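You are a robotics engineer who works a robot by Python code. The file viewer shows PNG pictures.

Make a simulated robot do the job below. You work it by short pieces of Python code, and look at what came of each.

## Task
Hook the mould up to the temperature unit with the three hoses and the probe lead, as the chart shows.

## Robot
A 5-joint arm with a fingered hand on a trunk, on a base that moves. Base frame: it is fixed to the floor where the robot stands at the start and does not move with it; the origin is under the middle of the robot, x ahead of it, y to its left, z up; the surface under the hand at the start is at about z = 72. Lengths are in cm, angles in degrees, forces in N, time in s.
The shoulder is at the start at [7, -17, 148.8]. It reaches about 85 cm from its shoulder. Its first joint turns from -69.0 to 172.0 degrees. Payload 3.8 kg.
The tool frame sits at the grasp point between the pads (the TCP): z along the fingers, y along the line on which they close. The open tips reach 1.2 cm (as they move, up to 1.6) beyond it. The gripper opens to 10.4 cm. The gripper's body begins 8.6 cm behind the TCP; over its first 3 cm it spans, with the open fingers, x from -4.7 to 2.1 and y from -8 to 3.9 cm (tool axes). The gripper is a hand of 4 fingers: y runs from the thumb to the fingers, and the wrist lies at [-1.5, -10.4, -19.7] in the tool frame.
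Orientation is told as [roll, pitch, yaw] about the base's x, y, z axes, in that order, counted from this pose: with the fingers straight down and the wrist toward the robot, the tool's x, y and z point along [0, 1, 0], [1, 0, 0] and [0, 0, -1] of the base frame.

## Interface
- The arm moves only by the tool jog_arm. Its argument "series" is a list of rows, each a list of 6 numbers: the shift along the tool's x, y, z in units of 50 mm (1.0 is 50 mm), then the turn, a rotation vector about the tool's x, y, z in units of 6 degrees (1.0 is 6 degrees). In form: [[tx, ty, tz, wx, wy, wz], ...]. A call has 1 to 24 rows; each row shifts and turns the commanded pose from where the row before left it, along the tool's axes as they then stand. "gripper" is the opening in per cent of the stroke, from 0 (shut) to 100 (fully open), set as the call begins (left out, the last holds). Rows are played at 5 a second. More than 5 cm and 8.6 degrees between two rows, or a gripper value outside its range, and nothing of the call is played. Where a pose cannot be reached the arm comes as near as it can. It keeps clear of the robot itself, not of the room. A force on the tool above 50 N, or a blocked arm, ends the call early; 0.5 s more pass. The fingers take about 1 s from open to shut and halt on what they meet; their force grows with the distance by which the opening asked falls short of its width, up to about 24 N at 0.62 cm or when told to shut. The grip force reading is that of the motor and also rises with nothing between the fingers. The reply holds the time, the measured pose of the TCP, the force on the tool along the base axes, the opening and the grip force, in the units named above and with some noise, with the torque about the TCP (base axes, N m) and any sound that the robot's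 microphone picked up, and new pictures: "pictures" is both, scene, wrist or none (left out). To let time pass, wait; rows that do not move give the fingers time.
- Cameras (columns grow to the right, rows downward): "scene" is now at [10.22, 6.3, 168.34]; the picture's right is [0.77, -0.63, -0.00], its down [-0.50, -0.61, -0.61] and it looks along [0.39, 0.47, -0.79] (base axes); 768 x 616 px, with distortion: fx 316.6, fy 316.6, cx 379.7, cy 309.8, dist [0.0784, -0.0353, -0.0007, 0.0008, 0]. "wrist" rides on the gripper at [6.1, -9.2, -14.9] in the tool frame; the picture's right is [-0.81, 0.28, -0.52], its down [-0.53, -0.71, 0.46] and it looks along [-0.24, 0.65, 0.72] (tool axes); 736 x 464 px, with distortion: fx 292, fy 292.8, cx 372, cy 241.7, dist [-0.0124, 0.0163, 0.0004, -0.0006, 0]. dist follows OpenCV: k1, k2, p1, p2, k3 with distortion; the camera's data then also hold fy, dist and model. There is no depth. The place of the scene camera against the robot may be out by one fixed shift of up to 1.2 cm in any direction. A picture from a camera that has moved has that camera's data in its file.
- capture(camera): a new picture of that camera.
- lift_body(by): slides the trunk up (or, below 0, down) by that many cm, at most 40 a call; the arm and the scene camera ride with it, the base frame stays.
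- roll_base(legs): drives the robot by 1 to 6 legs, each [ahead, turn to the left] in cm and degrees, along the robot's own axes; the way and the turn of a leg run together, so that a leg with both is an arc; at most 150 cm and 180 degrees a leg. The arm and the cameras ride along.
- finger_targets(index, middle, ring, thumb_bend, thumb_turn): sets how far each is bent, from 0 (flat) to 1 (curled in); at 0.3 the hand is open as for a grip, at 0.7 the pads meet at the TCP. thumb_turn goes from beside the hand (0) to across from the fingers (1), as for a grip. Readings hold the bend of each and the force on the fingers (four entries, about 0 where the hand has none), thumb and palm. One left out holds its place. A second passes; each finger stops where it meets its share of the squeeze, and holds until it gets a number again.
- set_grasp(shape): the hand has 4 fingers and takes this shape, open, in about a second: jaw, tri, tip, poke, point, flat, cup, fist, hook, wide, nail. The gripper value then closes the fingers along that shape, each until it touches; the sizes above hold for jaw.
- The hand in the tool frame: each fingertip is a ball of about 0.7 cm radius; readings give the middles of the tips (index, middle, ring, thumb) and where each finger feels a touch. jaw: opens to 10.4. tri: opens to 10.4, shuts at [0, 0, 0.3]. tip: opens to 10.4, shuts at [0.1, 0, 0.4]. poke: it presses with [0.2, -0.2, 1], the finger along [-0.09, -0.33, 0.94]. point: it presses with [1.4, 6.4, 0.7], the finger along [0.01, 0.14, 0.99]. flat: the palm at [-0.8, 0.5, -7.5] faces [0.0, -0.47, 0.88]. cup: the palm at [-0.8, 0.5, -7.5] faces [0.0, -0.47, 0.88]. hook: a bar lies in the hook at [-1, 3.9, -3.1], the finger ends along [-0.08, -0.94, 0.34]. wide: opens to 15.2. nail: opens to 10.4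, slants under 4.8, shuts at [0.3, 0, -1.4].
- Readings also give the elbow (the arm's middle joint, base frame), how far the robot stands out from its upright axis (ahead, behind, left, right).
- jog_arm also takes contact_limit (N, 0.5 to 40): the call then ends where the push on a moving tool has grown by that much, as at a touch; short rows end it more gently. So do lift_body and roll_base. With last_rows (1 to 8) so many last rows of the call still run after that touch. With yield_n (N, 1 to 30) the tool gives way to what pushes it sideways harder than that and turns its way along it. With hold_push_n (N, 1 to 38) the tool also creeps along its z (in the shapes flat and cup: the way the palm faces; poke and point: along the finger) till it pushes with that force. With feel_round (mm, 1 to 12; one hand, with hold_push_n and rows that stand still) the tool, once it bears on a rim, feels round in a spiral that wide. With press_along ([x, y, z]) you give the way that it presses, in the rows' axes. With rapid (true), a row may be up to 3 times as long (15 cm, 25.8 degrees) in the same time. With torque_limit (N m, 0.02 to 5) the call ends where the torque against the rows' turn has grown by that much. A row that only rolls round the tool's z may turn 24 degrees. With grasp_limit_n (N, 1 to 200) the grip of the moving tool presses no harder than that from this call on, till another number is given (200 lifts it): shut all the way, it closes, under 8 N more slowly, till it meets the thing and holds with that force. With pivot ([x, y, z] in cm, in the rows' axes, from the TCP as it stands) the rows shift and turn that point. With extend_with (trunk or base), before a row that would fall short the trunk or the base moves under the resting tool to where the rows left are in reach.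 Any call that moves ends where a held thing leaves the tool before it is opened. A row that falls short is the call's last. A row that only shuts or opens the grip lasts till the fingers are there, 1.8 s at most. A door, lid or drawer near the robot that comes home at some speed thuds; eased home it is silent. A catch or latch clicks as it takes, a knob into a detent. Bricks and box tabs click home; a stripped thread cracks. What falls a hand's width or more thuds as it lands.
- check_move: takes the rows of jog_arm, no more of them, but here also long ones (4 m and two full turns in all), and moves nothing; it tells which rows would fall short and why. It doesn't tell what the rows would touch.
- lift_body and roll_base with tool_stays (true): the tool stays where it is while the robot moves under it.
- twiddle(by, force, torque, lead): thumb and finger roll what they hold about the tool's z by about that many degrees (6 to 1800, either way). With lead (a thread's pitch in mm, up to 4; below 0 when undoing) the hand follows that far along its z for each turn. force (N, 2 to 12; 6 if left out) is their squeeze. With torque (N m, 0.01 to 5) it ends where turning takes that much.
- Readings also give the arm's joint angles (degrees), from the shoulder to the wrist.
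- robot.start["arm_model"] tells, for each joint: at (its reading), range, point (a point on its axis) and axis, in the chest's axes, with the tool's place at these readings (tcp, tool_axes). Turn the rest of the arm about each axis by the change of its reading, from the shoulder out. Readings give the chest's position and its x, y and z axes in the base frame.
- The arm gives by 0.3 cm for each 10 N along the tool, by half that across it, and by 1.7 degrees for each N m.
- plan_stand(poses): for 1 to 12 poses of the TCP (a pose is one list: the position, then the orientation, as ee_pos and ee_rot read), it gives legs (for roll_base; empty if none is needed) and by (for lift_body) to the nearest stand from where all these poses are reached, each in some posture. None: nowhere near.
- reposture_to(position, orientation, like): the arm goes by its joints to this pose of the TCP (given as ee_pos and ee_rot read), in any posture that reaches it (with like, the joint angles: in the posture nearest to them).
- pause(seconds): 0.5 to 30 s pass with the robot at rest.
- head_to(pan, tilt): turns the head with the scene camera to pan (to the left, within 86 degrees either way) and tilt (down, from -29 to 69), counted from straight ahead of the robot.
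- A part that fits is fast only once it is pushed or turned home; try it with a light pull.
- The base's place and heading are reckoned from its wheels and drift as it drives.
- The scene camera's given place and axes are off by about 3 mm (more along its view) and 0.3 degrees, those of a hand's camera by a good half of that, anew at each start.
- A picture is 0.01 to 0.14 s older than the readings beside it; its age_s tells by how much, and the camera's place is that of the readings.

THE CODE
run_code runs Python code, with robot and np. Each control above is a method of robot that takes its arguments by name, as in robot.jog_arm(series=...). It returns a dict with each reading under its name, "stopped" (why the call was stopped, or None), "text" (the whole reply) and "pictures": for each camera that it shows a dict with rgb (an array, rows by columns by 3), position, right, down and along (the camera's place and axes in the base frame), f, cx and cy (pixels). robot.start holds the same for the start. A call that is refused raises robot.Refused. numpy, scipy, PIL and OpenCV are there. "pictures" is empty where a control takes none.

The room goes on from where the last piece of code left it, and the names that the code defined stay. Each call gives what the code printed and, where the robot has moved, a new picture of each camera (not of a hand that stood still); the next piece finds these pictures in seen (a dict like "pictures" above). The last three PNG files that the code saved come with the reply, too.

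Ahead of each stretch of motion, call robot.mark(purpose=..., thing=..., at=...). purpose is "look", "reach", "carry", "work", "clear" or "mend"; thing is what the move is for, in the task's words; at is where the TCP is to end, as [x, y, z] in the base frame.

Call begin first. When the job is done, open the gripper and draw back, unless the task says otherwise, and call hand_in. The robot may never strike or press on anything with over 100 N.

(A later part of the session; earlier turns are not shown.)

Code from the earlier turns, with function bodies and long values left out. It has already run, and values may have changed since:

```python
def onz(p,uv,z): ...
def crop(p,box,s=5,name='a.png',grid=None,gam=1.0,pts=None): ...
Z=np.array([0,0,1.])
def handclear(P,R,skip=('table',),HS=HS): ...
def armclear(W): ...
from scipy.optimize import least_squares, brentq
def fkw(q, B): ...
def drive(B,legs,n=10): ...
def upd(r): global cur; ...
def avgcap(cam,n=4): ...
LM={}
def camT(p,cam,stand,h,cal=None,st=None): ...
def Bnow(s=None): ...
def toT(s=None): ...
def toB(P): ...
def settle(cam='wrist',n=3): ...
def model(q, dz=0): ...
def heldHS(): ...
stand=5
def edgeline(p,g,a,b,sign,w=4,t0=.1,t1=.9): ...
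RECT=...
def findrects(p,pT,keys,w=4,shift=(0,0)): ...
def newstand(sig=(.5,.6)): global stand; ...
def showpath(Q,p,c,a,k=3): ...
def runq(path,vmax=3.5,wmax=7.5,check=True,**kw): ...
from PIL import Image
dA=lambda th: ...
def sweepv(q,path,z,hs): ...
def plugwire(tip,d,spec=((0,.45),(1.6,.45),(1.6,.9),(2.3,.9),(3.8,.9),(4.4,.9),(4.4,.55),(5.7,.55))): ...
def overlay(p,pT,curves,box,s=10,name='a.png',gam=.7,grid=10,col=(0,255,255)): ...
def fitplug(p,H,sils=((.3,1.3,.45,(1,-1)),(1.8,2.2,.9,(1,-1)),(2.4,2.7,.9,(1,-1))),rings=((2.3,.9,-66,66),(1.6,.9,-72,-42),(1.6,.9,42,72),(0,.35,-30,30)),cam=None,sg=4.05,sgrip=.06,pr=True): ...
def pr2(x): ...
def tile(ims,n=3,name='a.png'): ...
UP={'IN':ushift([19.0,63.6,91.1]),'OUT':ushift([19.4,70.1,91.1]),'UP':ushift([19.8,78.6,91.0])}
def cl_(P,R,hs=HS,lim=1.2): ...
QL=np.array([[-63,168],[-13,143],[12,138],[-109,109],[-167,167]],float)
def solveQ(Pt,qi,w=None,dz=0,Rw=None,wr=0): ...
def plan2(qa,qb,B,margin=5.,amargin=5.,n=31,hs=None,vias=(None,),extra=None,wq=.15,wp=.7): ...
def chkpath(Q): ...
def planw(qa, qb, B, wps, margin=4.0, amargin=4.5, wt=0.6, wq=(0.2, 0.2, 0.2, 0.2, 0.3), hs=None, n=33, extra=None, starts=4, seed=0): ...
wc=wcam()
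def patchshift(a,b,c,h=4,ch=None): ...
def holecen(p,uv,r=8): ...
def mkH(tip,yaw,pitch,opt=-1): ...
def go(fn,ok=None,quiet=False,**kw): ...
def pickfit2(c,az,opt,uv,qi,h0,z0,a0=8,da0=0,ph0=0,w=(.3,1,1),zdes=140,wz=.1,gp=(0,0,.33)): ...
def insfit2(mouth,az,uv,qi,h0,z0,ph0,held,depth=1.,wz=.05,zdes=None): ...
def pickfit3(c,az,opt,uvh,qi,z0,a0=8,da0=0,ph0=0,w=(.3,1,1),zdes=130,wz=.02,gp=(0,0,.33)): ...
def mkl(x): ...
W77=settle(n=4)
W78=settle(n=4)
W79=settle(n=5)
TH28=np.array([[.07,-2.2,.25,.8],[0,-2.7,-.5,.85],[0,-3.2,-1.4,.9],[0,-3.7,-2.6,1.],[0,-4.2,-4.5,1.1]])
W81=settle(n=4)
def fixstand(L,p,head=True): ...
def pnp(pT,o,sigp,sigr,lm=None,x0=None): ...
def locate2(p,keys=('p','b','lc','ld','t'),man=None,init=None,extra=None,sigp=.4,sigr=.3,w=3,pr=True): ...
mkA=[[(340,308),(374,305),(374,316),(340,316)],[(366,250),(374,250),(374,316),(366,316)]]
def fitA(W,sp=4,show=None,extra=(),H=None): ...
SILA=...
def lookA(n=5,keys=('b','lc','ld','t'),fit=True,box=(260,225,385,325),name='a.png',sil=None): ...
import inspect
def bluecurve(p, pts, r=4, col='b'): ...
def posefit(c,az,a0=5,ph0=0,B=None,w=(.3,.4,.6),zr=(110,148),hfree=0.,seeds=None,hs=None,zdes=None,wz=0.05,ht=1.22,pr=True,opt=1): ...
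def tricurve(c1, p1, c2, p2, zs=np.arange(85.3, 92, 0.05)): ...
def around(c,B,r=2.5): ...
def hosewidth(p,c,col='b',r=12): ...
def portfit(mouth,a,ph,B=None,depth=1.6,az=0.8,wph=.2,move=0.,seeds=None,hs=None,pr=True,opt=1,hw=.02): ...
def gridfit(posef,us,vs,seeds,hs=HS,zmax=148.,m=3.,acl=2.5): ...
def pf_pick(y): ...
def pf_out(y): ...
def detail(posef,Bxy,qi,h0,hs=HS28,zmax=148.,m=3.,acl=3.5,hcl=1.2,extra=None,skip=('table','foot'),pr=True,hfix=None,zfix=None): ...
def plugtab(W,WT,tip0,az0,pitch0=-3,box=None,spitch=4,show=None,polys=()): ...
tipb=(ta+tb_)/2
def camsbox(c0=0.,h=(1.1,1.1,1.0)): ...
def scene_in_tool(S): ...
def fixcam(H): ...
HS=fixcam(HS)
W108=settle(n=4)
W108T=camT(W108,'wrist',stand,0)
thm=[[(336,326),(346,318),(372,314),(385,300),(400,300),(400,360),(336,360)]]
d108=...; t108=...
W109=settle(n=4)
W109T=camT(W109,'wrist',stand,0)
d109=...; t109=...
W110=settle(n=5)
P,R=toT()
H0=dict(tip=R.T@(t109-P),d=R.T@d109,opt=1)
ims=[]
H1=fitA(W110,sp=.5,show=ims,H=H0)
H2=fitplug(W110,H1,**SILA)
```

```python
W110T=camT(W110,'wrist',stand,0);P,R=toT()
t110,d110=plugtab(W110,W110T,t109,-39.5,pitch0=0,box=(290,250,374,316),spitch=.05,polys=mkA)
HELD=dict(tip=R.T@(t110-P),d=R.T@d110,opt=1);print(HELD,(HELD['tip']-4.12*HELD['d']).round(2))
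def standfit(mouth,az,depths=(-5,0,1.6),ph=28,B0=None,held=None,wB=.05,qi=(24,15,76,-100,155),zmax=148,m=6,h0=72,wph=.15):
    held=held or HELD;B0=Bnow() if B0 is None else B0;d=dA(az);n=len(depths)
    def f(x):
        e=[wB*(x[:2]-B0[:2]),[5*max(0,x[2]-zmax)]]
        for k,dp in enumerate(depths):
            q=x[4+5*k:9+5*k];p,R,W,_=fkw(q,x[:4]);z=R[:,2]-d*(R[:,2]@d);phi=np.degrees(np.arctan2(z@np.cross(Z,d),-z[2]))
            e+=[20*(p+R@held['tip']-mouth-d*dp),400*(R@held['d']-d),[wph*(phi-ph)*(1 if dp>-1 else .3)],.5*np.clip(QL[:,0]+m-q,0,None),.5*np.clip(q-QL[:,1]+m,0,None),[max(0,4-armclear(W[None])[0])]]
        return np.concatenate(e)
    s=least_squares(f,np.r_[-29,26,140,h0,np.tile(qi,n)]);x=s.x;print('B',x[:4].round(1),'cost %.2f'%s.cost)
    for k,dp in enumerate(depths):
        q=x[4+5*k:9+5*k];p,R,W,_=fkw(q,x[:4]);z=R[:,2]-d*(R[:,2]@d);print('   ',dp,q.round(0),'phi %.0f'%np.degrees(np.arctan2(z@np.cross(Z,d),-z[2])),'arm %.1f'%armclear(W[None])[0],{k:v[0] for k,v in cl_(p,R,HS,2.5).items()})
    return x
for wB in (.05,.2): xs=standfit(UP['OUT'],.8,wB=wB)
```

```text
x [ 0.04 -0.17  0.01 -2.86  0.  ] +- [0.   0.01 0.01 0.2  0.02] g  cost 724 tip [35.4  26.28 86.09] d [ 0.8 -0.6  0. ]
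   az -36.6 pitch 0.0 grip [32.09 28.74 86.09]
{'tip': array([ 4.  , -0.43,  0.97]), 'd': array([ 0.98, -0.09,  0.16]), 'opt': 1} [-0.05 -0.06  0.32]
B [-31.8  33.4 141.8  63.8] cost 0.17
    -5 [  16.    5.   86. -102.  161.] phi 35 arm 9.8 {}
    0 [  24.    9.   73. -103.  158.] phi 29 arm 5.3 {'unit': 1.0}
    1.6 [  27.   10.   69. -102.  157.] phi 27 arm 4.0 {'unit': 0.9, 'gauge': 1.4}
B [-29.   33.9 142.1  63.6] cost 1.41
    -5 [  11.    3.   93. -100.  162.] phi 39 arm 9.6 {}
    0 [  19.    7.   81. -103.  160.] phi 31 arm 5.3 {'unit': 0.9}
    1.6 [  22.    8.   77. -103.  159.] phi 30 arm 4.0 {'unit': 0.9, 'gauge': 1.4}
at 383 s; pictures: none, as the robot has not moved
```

```python
Bn=Bnow()
for L,hm in ((8,43),(11,43),(14,43),(11,58),(15,58)):
    c_=Bn[:2]-L*dA(hm)[:2];xs=standfit(UP['OUT'],.8,B0=np.r_[c_,0,0],wB=10,m=5,h0=75)
```

```text
B [-28.7  25.1 136.5  66.1] cost 2.37
    -5 [  21.    1.   88. -101.  165.] phi 44 arm 9.4 {}
    0 [  30.    5.   74. -104.  162.] phi 36 arm 5.2 {'unit': 0.8}
    1.6 [  33.    6.   70. -104.  161.] phi 34 arm 4.0 {'unit': 0.8, 'gauge': 1.3}
B [-30.8  23.  135.   67. ] cost 1.60
    -5 [  29.    3.   80. -104.  165.] phi 40 arm 9.6 {}
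    0 [  37.    7.   66. -104.  162.] phi 34 arm 5.3 {'unit': 0.9}
    1.6 [  40.    8.   61. -103.  161.] phi 32 arm 4.0 {'unit': 0.8, 'gauge': 1.3}
B [-33.   21.  134.2  68.2] cost 0.98
    -5 [  36.    5.   70. -104.  164.] phi 37 arm 9.7 {}
    0 [  44.    8.   54. -101.  161.] phi 32 arm 5.3 {'unit': 0.9}
    1.6 [ 47.   9.  49. -99. 160.] phi 31 arm 4.0 {'unit': 0.9, 'gauge': 1.4}
B [-28.6  21.2 133.2  66.6] cost 4.32
    -5 [  27.   -0.   85. -102.  166.] phi 47 arm 9.2 {}
    0 [  36.    4.   71. -104.  163.] phi 38 arm 5.2 {'unit': 0.7}
    1.6 [  39.    5.   66. -104.  162.] phi 36 arm 3.9 {'unit': 0.7, 'gauge': 1.3}
B [-30.8  17.8 130.9  68.4] cost 3.81
    -5 [  37.    2.   74. -104.  166.] phi 42 arm 9.5 {}
    0 [  46.    6.   58. -103.  163.] phi 36 arm 5.2 {'unit': 0.8}
    1.6 [  48.    7.   53. -101.  162.] phi 35 arm 3.9 {'unit': 0.7, 'gauge': 1.3}
at 383 s; pictures: none, as the robot has not moved
```

```python
Bn=Bnow();legs=[[-11,0],[0,24]];Bend=np.r_[drive(Bn[[0,1,3]],legs)[-1]][[0,1,2]];Bend=np.r_[Bend[:2],135,Bend[2]];print(Bend)
for qA in ([12,3,98,-107,163],[8,3,103,-107,163],[5,6,104,-108,163],[10,0,100,-105,164]):
    qA=np.array(qA,float);o=[]
    pth=drive(Bn[[0,1,3]],legs,6)
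    for b in pth[[0,3,6,9,12]]:
        p,R,W,_=fkw(qA,[b[0],b[1],Bn[2],b[2]]);o.append((p.round(0).tolist(),round(handclear(p,R,('foot',),heldHS()),1)))
    p,R,W,_=fkw(qA,Bend);o.append((p.round(0).tolist(),round(handclear(p,R,('foot',),heldHS()),1),(R@HELD['d']).round(2)));print(qA,o)
```

```text
[-30.82  23.   135.    67.18]
[  12.    3.   98. -107.  163.] [([27.0, 50.0, 97.0], 5.7), ([23.0, 46.0, 97.0], 7.0), ([19.0, 42.0, 97.0], 9.4), ([14.0, 52.0, 97.0], 7.8), ([7.0, 61.0, 97.0], 9.0), ([7.0, 61.0, 88.0], 5.6, array([ 1.  ,  0.06, -0.  ]))]
[   8.    3.  103. -107.  163.] [([26.0, 48.0, 97.0], 6.2), ([22.0, 45.0, 97.0], 7.9), ([18.0, 41.0, 97.0], 10.0), ([13.0, 51.0, 97.0], 9.7), ([6.0, 59.0, 97.0], 10.1), ([6.0, 59.0, 88.0], 6.5, array([1.  , 0.06, 0.01]))]
[   5.    6.  104. -108.  163.] [([25.0, 45.0, 96.0], 5.0), ([21.0, 41.0, 96.0], 6.9), ([17.0, 37.0, 96.0], 8.8), ([13.0, 47.0, 96.0], 9.2), ([8.0, 55.0, 96.0], 10.1), ([8.0, 55.0, 86.0], 4.8, array([1.  , 0.06, 0.03]))]
[  10.    0.  100. -105.  164.] [([25.0, 51.0, 97.0], 5.9), ([21.0, 48.0, 97.0], 7.9), ([17.0, 44.0, 97.0], 9.9), ([12.0, 53.0, 97.0], 8.1), ([4.0, 62.0, 97.0], 11.7), ([4.0, 62.0, 87.0], 8.2, array([ 1.  ,  0.05, -0.03]))]
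at 383 s; pictures: none, as the robot has not moved
```

```python
pth=drive(Bn[[0,1,3]],legs,8)
for qA in ([18,4,98,-108,163],[17,5,100,-108,163],[20,5,96,-107,163]):
    qA=np.array(qA,float);h_,a_=sweepv(qA,pth,Bn[2],heldHS());p,R,W,_=fkw(qA,Bend);print(qA,fkw(qA,Bn)[0].round(1),h_.min().round(1),a_.min().round(1),p.round(1),(R@HELD['d']).round(2))
qA=np.array([17,5,100,-108,163.])
P,R=toT();q_up=solveQ(P+np.array([-.6,0,2.]),cur.q,Rw=R,wr=.5);print(q_up,cl_(*model(q_up),heldHS(),2))
Q,p,c,a=planw(q_up,qA,Bn,[(29.5,31,93),(27,39,98)],margin=4,amargin=4.5,starts=1);showpath(Q,p,c,a)
Q=np.vstack([np.linspace(cur.q,q_up,4)[:-1],Q]);print(chkpath(Q))
```

```text
[  18.    4.   98. -108.  163.] [ 31.   51.9 101.9] 2.2 13.6 [ 9.6 64.4 92.3] [1.   0.05 0.05]
[  17.    5.  100. -108.  163.] [ 31.3  51.  102.4] 2.5 14.3 [10.3 63.7 92.7] [1.   0.05 0.07]
[  20.    5.   96. -107.  163.] [ 32.7  52.1 102.6] 0.7 13.9 [11.1 65.3 93. ] [1.   0.04 0.07]
[  11.52   18.53   73.07 -109.    167.  ] {'table': (1.7, [-0.9, 1.6, 0.4])}
    [  12.   19.   73. -109.  167.] [31.3 28.8 88.3] hand 1.6 arm 6.4
    [   6.   19.   86. -109.  167.] [30.7 29.8 90.4] hand 3.0 arm 10.3
    [   1.   19.   97. -109.  167.] [29.7 31.  92.7] hand 4.0 arm 14.0
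    [  -1.   18.  104. -109.  166.] [28.7 32.8 94.6] hand 5.7 arm 16.1
    [  -2.   16.  109. -109.  166.] [27.8 34.9 96.1] hand 5.9 arm 17.9
    [  -1.   14.  111. -109.  166.] [27.2 37.4 97.3] hand 6.2 arm 18.0
    [   1.   12.  112. -109.  165.] [27.  39.9 98.3] hand 6.6 arm 17.5
    [   3.   10.  111. -109.  165.] [27.4 42.3 99.2] hand 7.3 arm 16.8
    [   6.    8.  109. -109.  164.] [ 28.2  44.8 100.1] hand 8.0 arm 16.0
    [  10.    7.  107. -109.  164.] [ 29.2  47.1 101. ] hand 7.7 arm 15.3
    [  14.    6.  103. -108.  163.] [ 30.4  49.5 101.8] hand 6.5 arm 14.6
    [  17.    5.  100. -108.  163.] [ 31.3  51.  102.4] hand 5.7 arm 14.3
every row is in reach
at 383 s; pictures: scene, wrist
```

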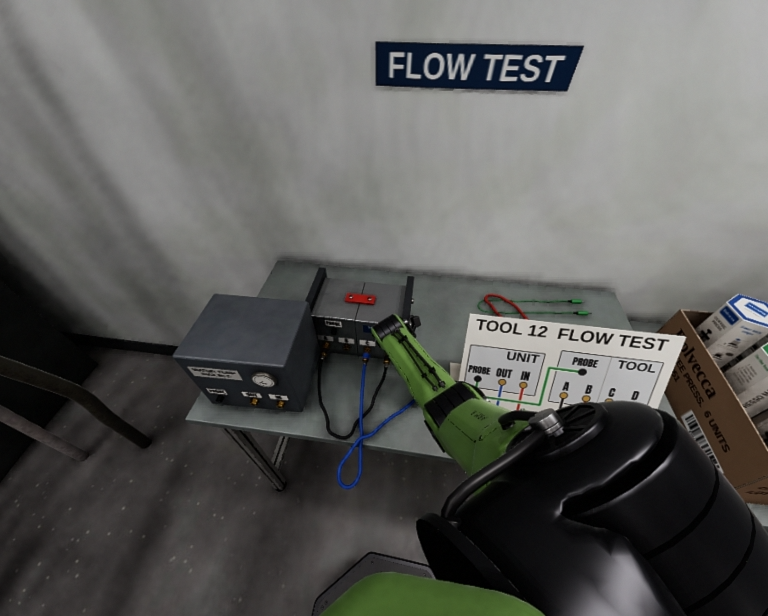

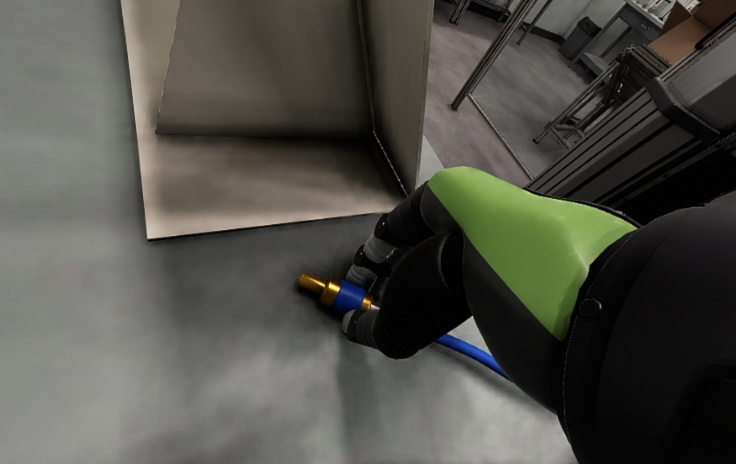

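```python
robot.mark(purpose='carry',thing='blue hose plug to the unit port OUT',at=toB(UP['OUT']+np.array([-6,0,.3])).round(1).tolist())
r=go('lift_body',by=2.2)
Bn=Bnow();qA=np.array([10,6,104,-107,163.]);h_,a_=sweepv(qA,pth,Bn[2],heldHS());print(fkw(qA,Bn)[0].round(1),h_.min().round(1),fkw(qA,Bend)[0].round(1))
Q,p,c,a=plan2(cur.q,qA,Bn,margin=4.5,amargin=4.5);showpath(Q,p,c,a,5)
W111=settle(n=3);print(patchshift(W110,W111,(296,268,345,305)) if 0 else '')
```

```text
[lift_body] stopped None; time_s 383.9; ee_pos [24.59, 34.28, 88.51]; ee_rot [9.0, 2.0, -118.9]; force [-0.5, -0.1, 0.6]; torque [0.0, -0.02, -0.01]
finger_gap 1.25; gripper_force 7.7; finger forces [4.2, 3.2, 0.0, 0.0, 7.1, 0.0]
fingertips [[0.87, 1.19, 0.45], [-0.89, 1.01, 0.28], [-2.42, -0.55, -6.51], [-0.07, -1.65, 0.3]]
joint angles [21.8, 17.8, 0.0, 52.6, 0.0, -107.8, 166.5]; chest position [-29.08, 23.98, 146.62]; 
  >> touch: [[0.93, 0.65, 0.42], [-0.89, 0.42, 0.27], -, [0.01, -1.06, 0.44]]
[ 28.8  47.6 101.5] 5.6 [ 9.3 59.6 89.8]
    [  22.   18.   53. -108.  166.] [31.9 28.7 88.5] hand 1.5 arm 2.8
    [  16.   18.   68. -109.  167.] [32.7 30.6 90.6] hand 3.9 arm 6.4
    [  12.   17.   81. -109.  167.] [32.9 33.  93.2] hand 4.6 arm 10.4
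    [  10.   16.   90. -109.  166.] [32.5 36.1 95.7] hand 4.5 arm 14.1
    [  10.   13.   96. -109.  165.] [31.5 39.9 97.7] hand 5.3 arm 15.4
    [  10.   10.  100. -108.  164.] [30.1 43.8 99.5] hand 6.9 arm 15.2
    [  10.    6.  104. -107.  163.] [ 28.8  47.6 101.5] hand 8.1 arm 15.4

at 384 s; pictures: scene, wrist
```

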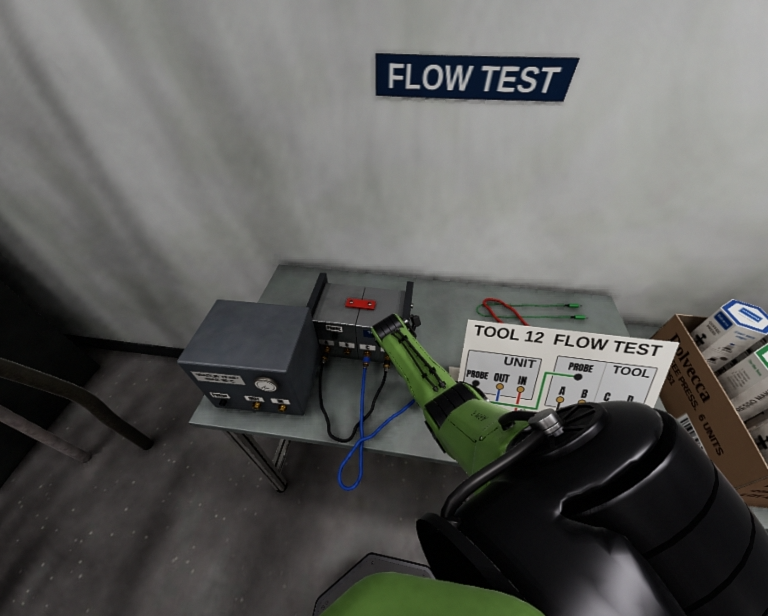

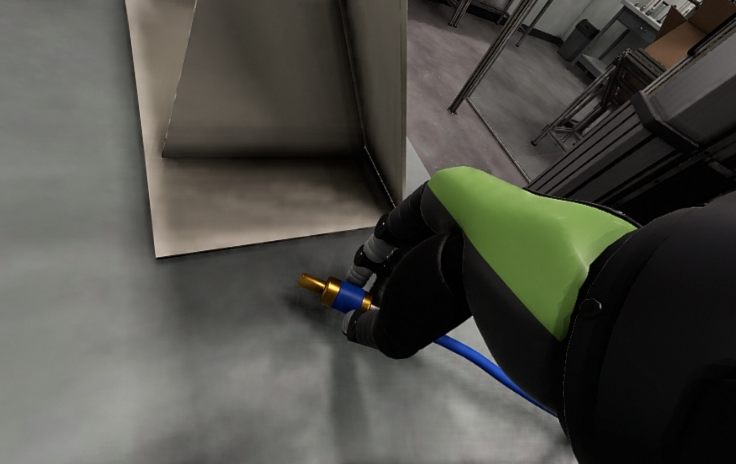

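```python
r=runq(Q,vmax=3.,wmax=6.)
W112=settle(n=4)
try:
    L112=locate2(W112,('p','b','lc','ld','t'),sigp=.4,sigr=.3,w=5)
except Exception as e: print(e)
print([patchshift(W110,W112,c_,5) for c_ in ((325,288),(338,292))])
```

```text
rows 10
stopped None; time_s 386.4; ee_pos [17.42, 52.17, 101.66]; ee_rot [10.2, 41.5, -101.2]; force [0.2, 0.0, -1.0]; torque [-0.01, 0.02, -0.01]
finger_gap 1.25; gripper_force 7.9; finger forces [4.1, 3.7, 0.1, 0.0, 6.8, 0.0]
fingertips [[0.88, 1.1, 0.33], [-0.92, 1.07, 0.35], [-2.42, -0.55, -6.51], [-0.07, -1.65, 0.3]]
joint angles [10.2, 6.1, 0.0, 104.0, 0.0, -107.3, 163.1]; chest position [-29.13, 23.98, 146.63]; 
  >> touch: [[0.87, 0.56, 0.33], [-0.88, 0.48, 0.32], -, [0.0, -0.96, 0.42]]
  >> joints allow a turn about the tool's z of: [0.0, 0.0]
q err [ 0.2  0.1  0.  -0.3  0.1]
locate 20 shift [-0.03 -0.22  0.04  0.09 -0.11  0.1 ] rms 0.22 TCP [ 28.95  47.54 101.69]
[(array([-1.28,  3.85]), 0.65), (array([-1.82,  5.73]), 0.51)]
at 386 s; pictures: scene, wrist
```

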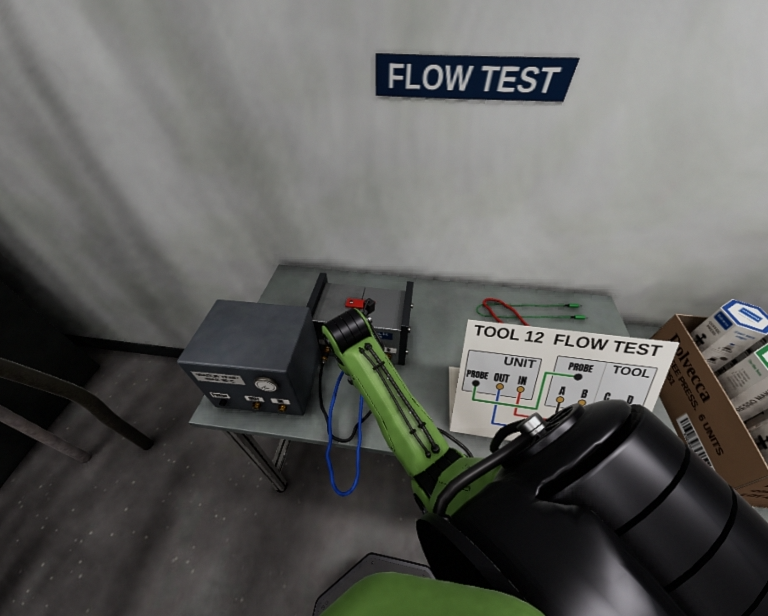

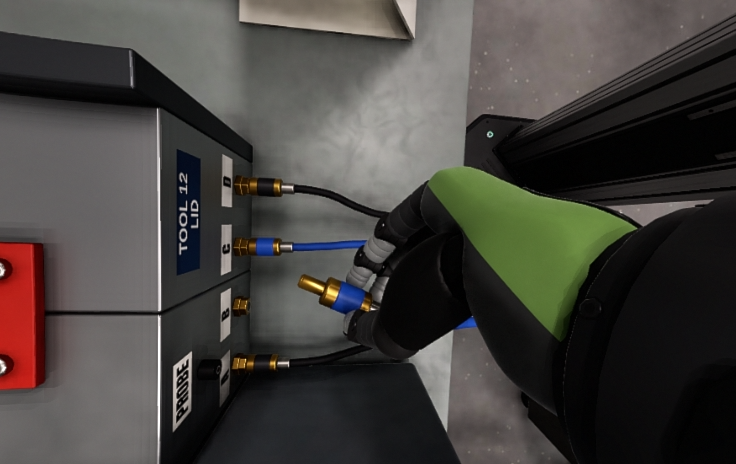

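```python
H3=fitplug(W112,HELD,**SILA);H3=fitplug(W112,H3,**SILA);H4=fitA(W112,sp=4,H=HELD,extra=[[(290,250),(374,250),(374,262),(290,262)]])
tile([overlay(W_,wc,plugwire(HELD['tip'],HELD['d']),(285,255,385,330),7,None,.7,10) for W_ in (W110,W111,W112)]+[overlay(W112,wc,plugwire(H3['tip'],H3['d']),(285,255,385,330),7,None,.7,10)],2,'a.png')
```

```text
axial -0.08 side 0.13 depth 0.01 yaw -1.0 pitch(away) 4.4 +-1.3 [ 0.03  0.   -0.13  0.  ] rms 0.37 tip [ 3.87 -0.32  1.27] d [ 0.98 -0.04  0.22]
axial -0.00 side 0.00 depth 0.01 yaw -0.0 pitch(away) -0.0 +-1.3 [ 0.03  0.   -0.13  0.  ] rms 0.36 tip [ 3.87 -0.31  1.27] d [ 0.98 -0.04  0.22]
x [-0.02  0.11 -0.01 -0.88 -0.45] +- [0.01 0.01 0.02 0.2  0.39] g  cost 669 tip [ 3.98 -0.49  0.95] d [ 0.99 -0.08  0.14]
   yaw -4.5 pitch 8.2
at 386 s; pictures: a.png
```

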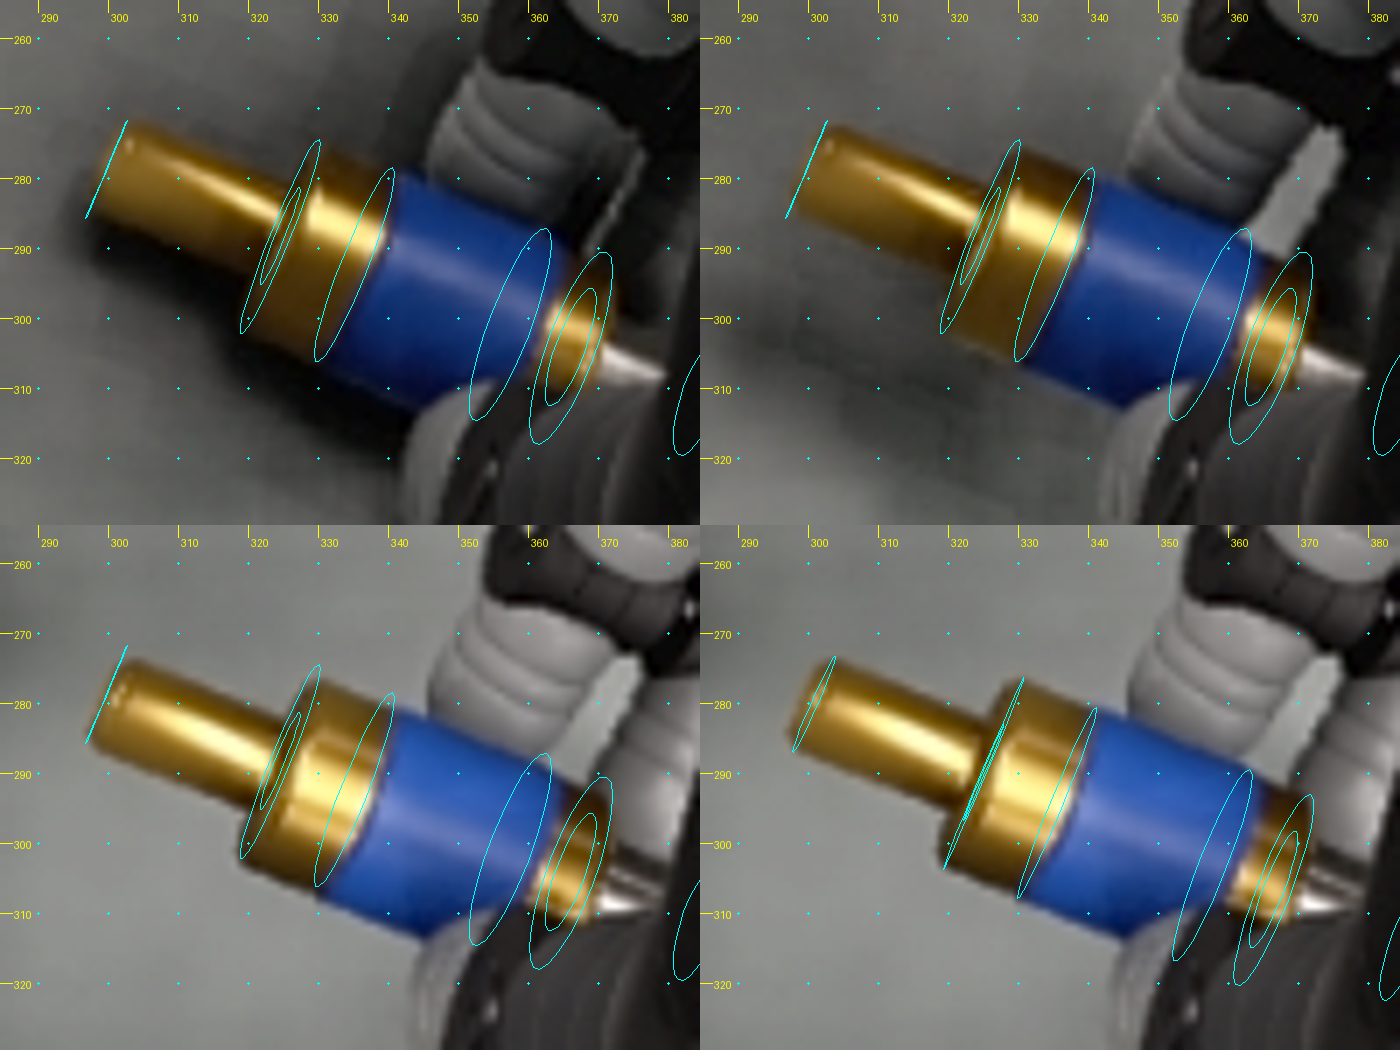

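```python
def yp(H): return 'yaw %.1f pitch %.1f'%(np.degrees(np.arcsin(H['d'][1])),np.degrees(np.arctan2(H['d'][2],H['d'][0])))
print('table truth',yp(H0),H0['tip'].round(2))
for nm,W_ in (('109',W109),('110',W110),('111',W111),('112',W112)):
    H=H0 if nm=='109' else HELD
    for i in range(2): H=fitplug(W_,H,pr=False,**SILA)
    print(nm,yp(H),H['tip'].round(2),(H['tip']-4.12*H['d']).round(2))
```

```text
table truth yaw -1.8 pitch 8.9 [ 3.98 -0.15  0.97]
109 yaw 0.7 pitch 11.0 [ 3.88 -0.03  1.16] [-0.16 -0.08  0.37]
110 yaw -0.1 pitch 13.5 [ 3.84 -0.15  1.34] [-0.16 -0.15  0.38]
111 yaw -1.7 pitch 12.6 [ 3.88 -0.21  1.3 ] [-0.14 -0.09  0.4 ]
112 yaw -2.2 pitch 12.5 [ 3.87 -0.31  1.27] [-0.15 -0.16  0.38]
at 386 s; pictures: none, as the robot has not moved
```

```python
HELD=dict(tip=(H3['tip']+H4['tip'])/2*.7+.3*H3['tip'],d=(H3['d']*.65+H4['d']*.35),opt=1);HELD['d']/=np.linalg.norm(HELD['d']);print(yp(HELD),HELD['tip'])
r=go('roll_base',legs=[[-11,0],[0,24]],quiet=True);newstand();print(r['finger forces'],r['force'],Bnow(),toT()[0])
W113=settle(n=5);S113=avgcap('scene',3)
```

```text
yaw -3.0 pitch 11.0 [ 3.91 -0.38  1.16]
[4.6, 3.0, 0.1, 0.0, 6.6, 0.0] [-0.2, 0.1, -0.4] [-30.61  23.01 146.64  67.49] [  9.27  60.07 101.59]
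at 389 s; pictures: scene, wrist
```

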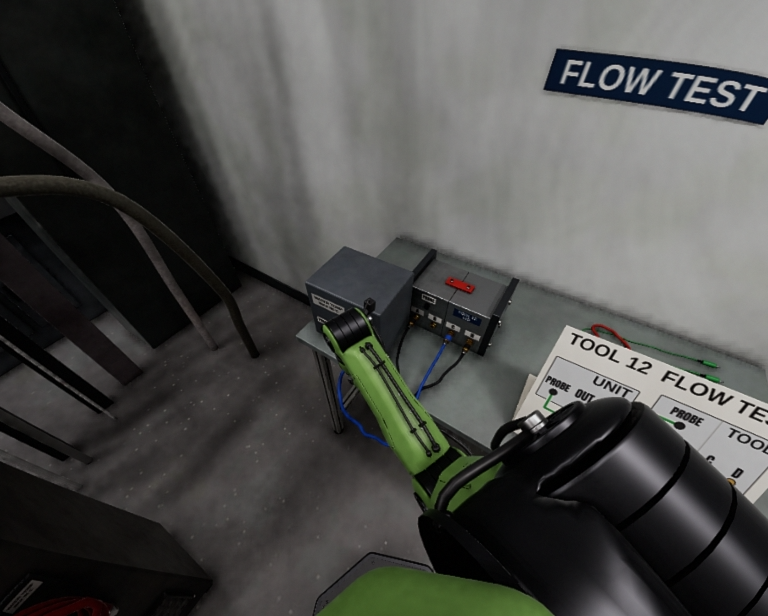

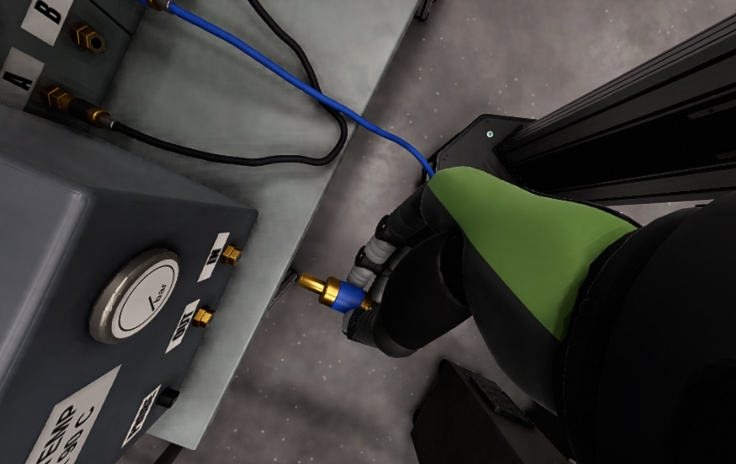

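```python
W113['stand']=stand
r=go('lift_body',by=-10.6,quiet=True);print(r['finger forces'],r['force'],Bnow(),toT()[0])
W114=settle(n=6);W114['stand']=stand
crop(W113,(100,210,280,460),4,'a.png',10,.7);crop(W114,(40,100,290,464),3,'b.png',10,.7)
```

```text
[4.1, 3.6, 0.0, 0.0, 6.7, 0.1] [-0.7, -0.3, -0.4] [-30.68  23.12 136.1   67.46] [ 9.45 59.89 91.13]
at 391 s; pictures: scene, wrist, a.png, b.png
```

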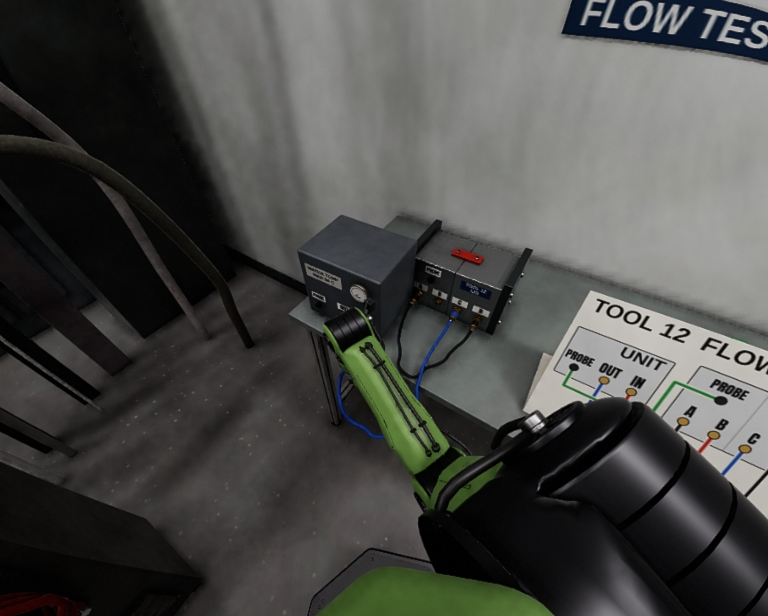

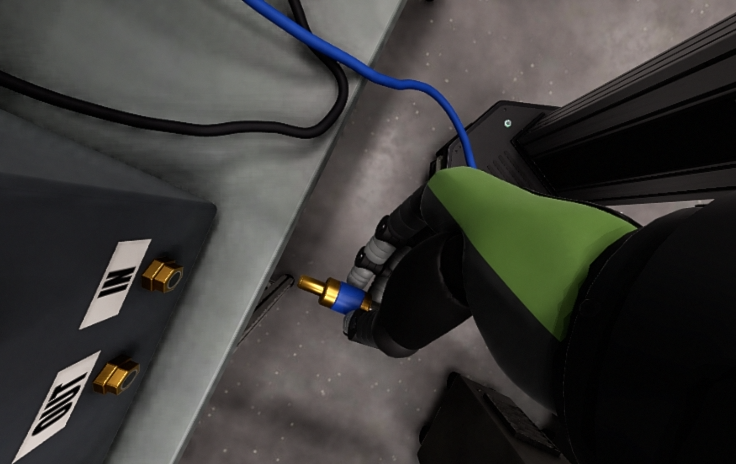

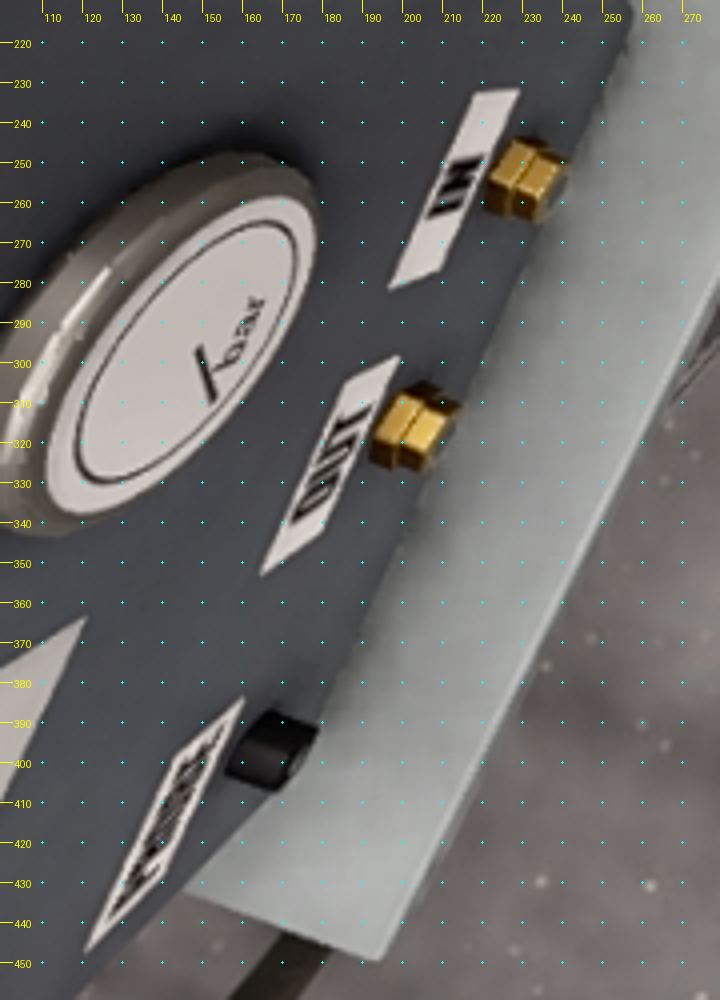

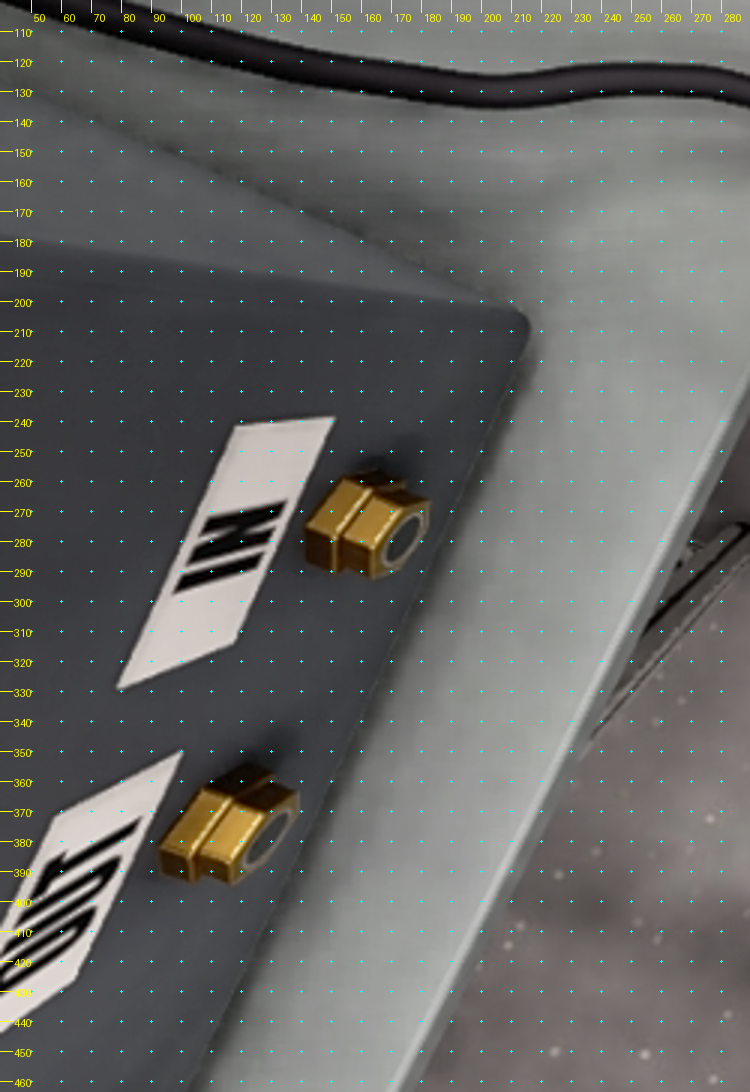

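```python
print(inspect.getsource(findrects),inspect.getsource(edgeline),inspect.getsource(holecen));print(RECT);print({k:np.round(v,2).tolist() for k,v in LM.items()})
W113T=camT(W113,'wrist',stand,0);W114T=camT(W114,'wrist',stand,0)
tile([Image.fromarray(w['rgb']) for w in (W77,W78,W79,W81)],2,'a.png')
```

```text
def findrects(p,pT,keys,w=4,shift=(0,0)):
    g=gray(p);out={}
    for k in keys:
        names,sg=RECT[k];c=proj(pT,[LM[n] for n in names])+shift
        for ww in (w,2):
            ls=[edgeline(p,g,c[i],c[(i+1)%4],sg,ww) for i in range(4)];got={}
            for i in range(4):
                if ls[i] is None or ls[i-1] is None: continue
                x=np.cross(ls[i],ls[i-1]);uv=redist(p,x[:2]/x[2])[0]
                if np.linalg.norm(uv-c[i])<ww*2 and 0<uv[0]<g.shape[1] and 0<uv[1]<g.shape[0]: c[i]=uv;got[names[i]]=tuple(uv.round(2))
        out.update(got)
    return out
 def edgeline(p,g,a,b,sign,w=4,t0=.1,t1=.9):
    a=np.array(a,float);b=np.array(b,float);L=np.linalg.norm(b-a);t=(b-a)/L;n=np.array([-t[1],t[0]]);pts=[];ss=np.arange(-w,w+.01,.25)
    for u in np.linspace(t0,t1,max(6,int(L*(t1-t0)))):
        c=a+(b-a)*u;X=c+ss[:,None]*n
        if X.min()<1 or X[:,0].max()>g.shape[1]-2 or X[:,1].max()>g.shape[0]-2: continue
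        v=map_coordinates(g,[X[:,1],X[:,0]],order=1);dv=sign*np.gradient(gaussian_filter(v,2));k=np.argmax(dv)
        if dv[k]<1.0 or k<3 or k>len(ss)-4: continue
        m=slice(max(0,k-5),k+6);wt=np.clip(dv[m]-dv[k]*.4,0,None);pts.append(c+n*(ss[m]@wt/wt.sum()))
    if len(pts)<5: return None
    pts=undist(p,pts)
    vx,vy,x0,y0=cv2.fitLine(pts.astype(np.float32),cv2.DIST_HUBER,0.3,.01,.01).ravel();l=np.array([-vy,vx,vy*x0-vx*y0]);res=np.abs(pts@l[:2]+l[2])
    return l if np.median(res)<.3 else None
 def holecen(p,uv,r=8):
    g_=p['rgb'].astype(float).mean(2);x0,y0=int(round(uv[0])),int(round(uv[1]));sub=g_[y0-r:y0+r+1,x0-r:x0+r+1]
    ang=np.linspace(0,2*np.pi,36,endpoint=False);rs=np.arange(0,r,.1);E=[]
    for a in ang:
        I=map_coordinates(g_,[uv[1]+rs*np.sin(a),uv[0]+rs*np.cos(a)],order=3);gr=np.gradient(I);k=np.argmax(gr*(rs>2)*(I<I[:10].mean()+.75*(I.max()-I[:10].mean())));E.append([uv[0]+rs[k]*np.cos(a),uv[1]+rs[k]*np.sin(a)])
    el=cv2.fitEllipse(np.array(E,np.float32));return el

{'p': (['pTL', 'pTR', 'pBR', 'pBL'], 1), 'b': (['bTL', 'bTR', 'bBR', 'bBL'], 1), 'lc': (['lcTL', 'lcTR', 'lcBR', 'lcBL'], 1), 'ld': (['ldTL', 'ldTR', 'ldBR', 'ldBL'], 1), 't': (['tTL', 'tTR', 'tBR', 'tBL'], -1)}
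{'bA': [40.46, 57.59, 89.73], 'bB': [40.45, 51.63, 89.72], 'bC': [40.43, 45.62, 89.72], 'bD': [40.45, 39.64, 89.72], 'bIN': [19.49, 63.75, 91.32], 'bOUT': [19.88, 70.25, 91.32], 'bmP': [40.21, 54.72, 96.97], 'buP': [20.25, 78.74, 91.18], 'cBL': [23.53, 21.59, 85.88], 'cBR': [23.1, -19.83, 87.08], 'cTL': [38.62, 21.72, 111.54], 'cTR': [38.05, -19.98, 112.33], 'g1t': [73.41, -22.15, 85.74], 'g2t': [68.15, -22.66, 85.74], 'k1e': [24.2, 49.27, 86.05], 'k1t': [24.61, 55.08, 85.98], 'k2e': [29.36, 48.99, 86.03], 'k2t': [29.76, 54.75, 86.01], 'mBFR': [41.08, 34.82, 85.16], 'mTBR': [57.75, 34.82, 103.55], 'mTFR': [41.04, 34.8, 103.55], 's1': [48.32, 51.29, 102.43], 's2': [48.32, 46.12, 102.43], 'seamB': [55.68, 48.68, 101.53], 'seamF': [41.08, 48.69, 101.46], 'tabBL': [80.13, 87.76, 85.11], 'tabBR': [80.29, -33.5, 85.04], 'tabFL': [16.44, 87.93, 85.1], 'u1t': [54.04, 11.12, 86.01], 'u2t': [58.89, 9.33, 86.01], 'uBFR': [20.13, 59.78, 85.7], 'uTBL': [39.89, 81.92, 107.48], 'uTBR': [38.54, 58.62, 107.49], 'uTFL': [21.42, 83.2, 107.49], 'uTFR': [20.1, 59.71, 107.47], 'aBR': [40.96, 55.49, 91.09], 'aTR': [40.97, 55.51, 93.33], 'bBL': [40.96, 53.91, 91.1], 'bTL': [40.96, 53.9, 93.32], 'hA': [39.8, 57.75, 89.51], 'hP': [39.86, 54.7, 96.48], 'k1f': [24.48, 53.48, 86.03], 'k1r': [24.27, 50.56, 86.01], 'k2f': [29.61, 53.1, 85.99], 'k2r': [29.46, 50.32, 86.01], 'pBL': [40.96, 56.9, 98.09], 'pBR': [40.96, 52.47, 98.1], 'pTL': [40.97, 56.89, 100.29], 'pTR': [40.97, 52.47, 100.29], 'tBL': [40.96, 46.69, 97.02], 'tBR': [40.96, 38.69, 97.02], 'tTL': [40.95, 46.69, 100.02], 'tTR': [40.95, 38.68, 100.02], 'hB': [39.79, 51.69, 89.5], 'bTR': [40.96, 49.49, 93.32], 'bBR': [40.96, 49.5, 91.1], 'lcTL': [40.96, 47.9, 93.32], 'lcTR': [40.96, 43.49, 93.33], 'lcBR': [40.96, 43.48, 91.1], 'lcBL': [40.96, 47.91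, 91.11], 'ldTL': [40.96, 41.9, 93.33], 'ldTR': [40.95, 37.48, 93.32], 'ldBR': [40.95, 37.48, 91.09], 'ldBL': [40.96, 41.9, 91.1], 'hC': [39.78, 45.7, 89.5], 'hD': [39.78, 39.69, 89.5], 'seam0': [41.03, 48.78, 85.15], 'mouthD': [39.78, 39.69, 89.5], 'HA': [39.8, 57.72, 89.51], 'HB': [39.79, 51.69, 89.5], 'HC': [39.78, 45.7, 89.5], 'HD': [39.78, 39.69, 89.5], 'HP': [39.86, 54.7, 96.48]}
at 391 s; pictures: a.png
```

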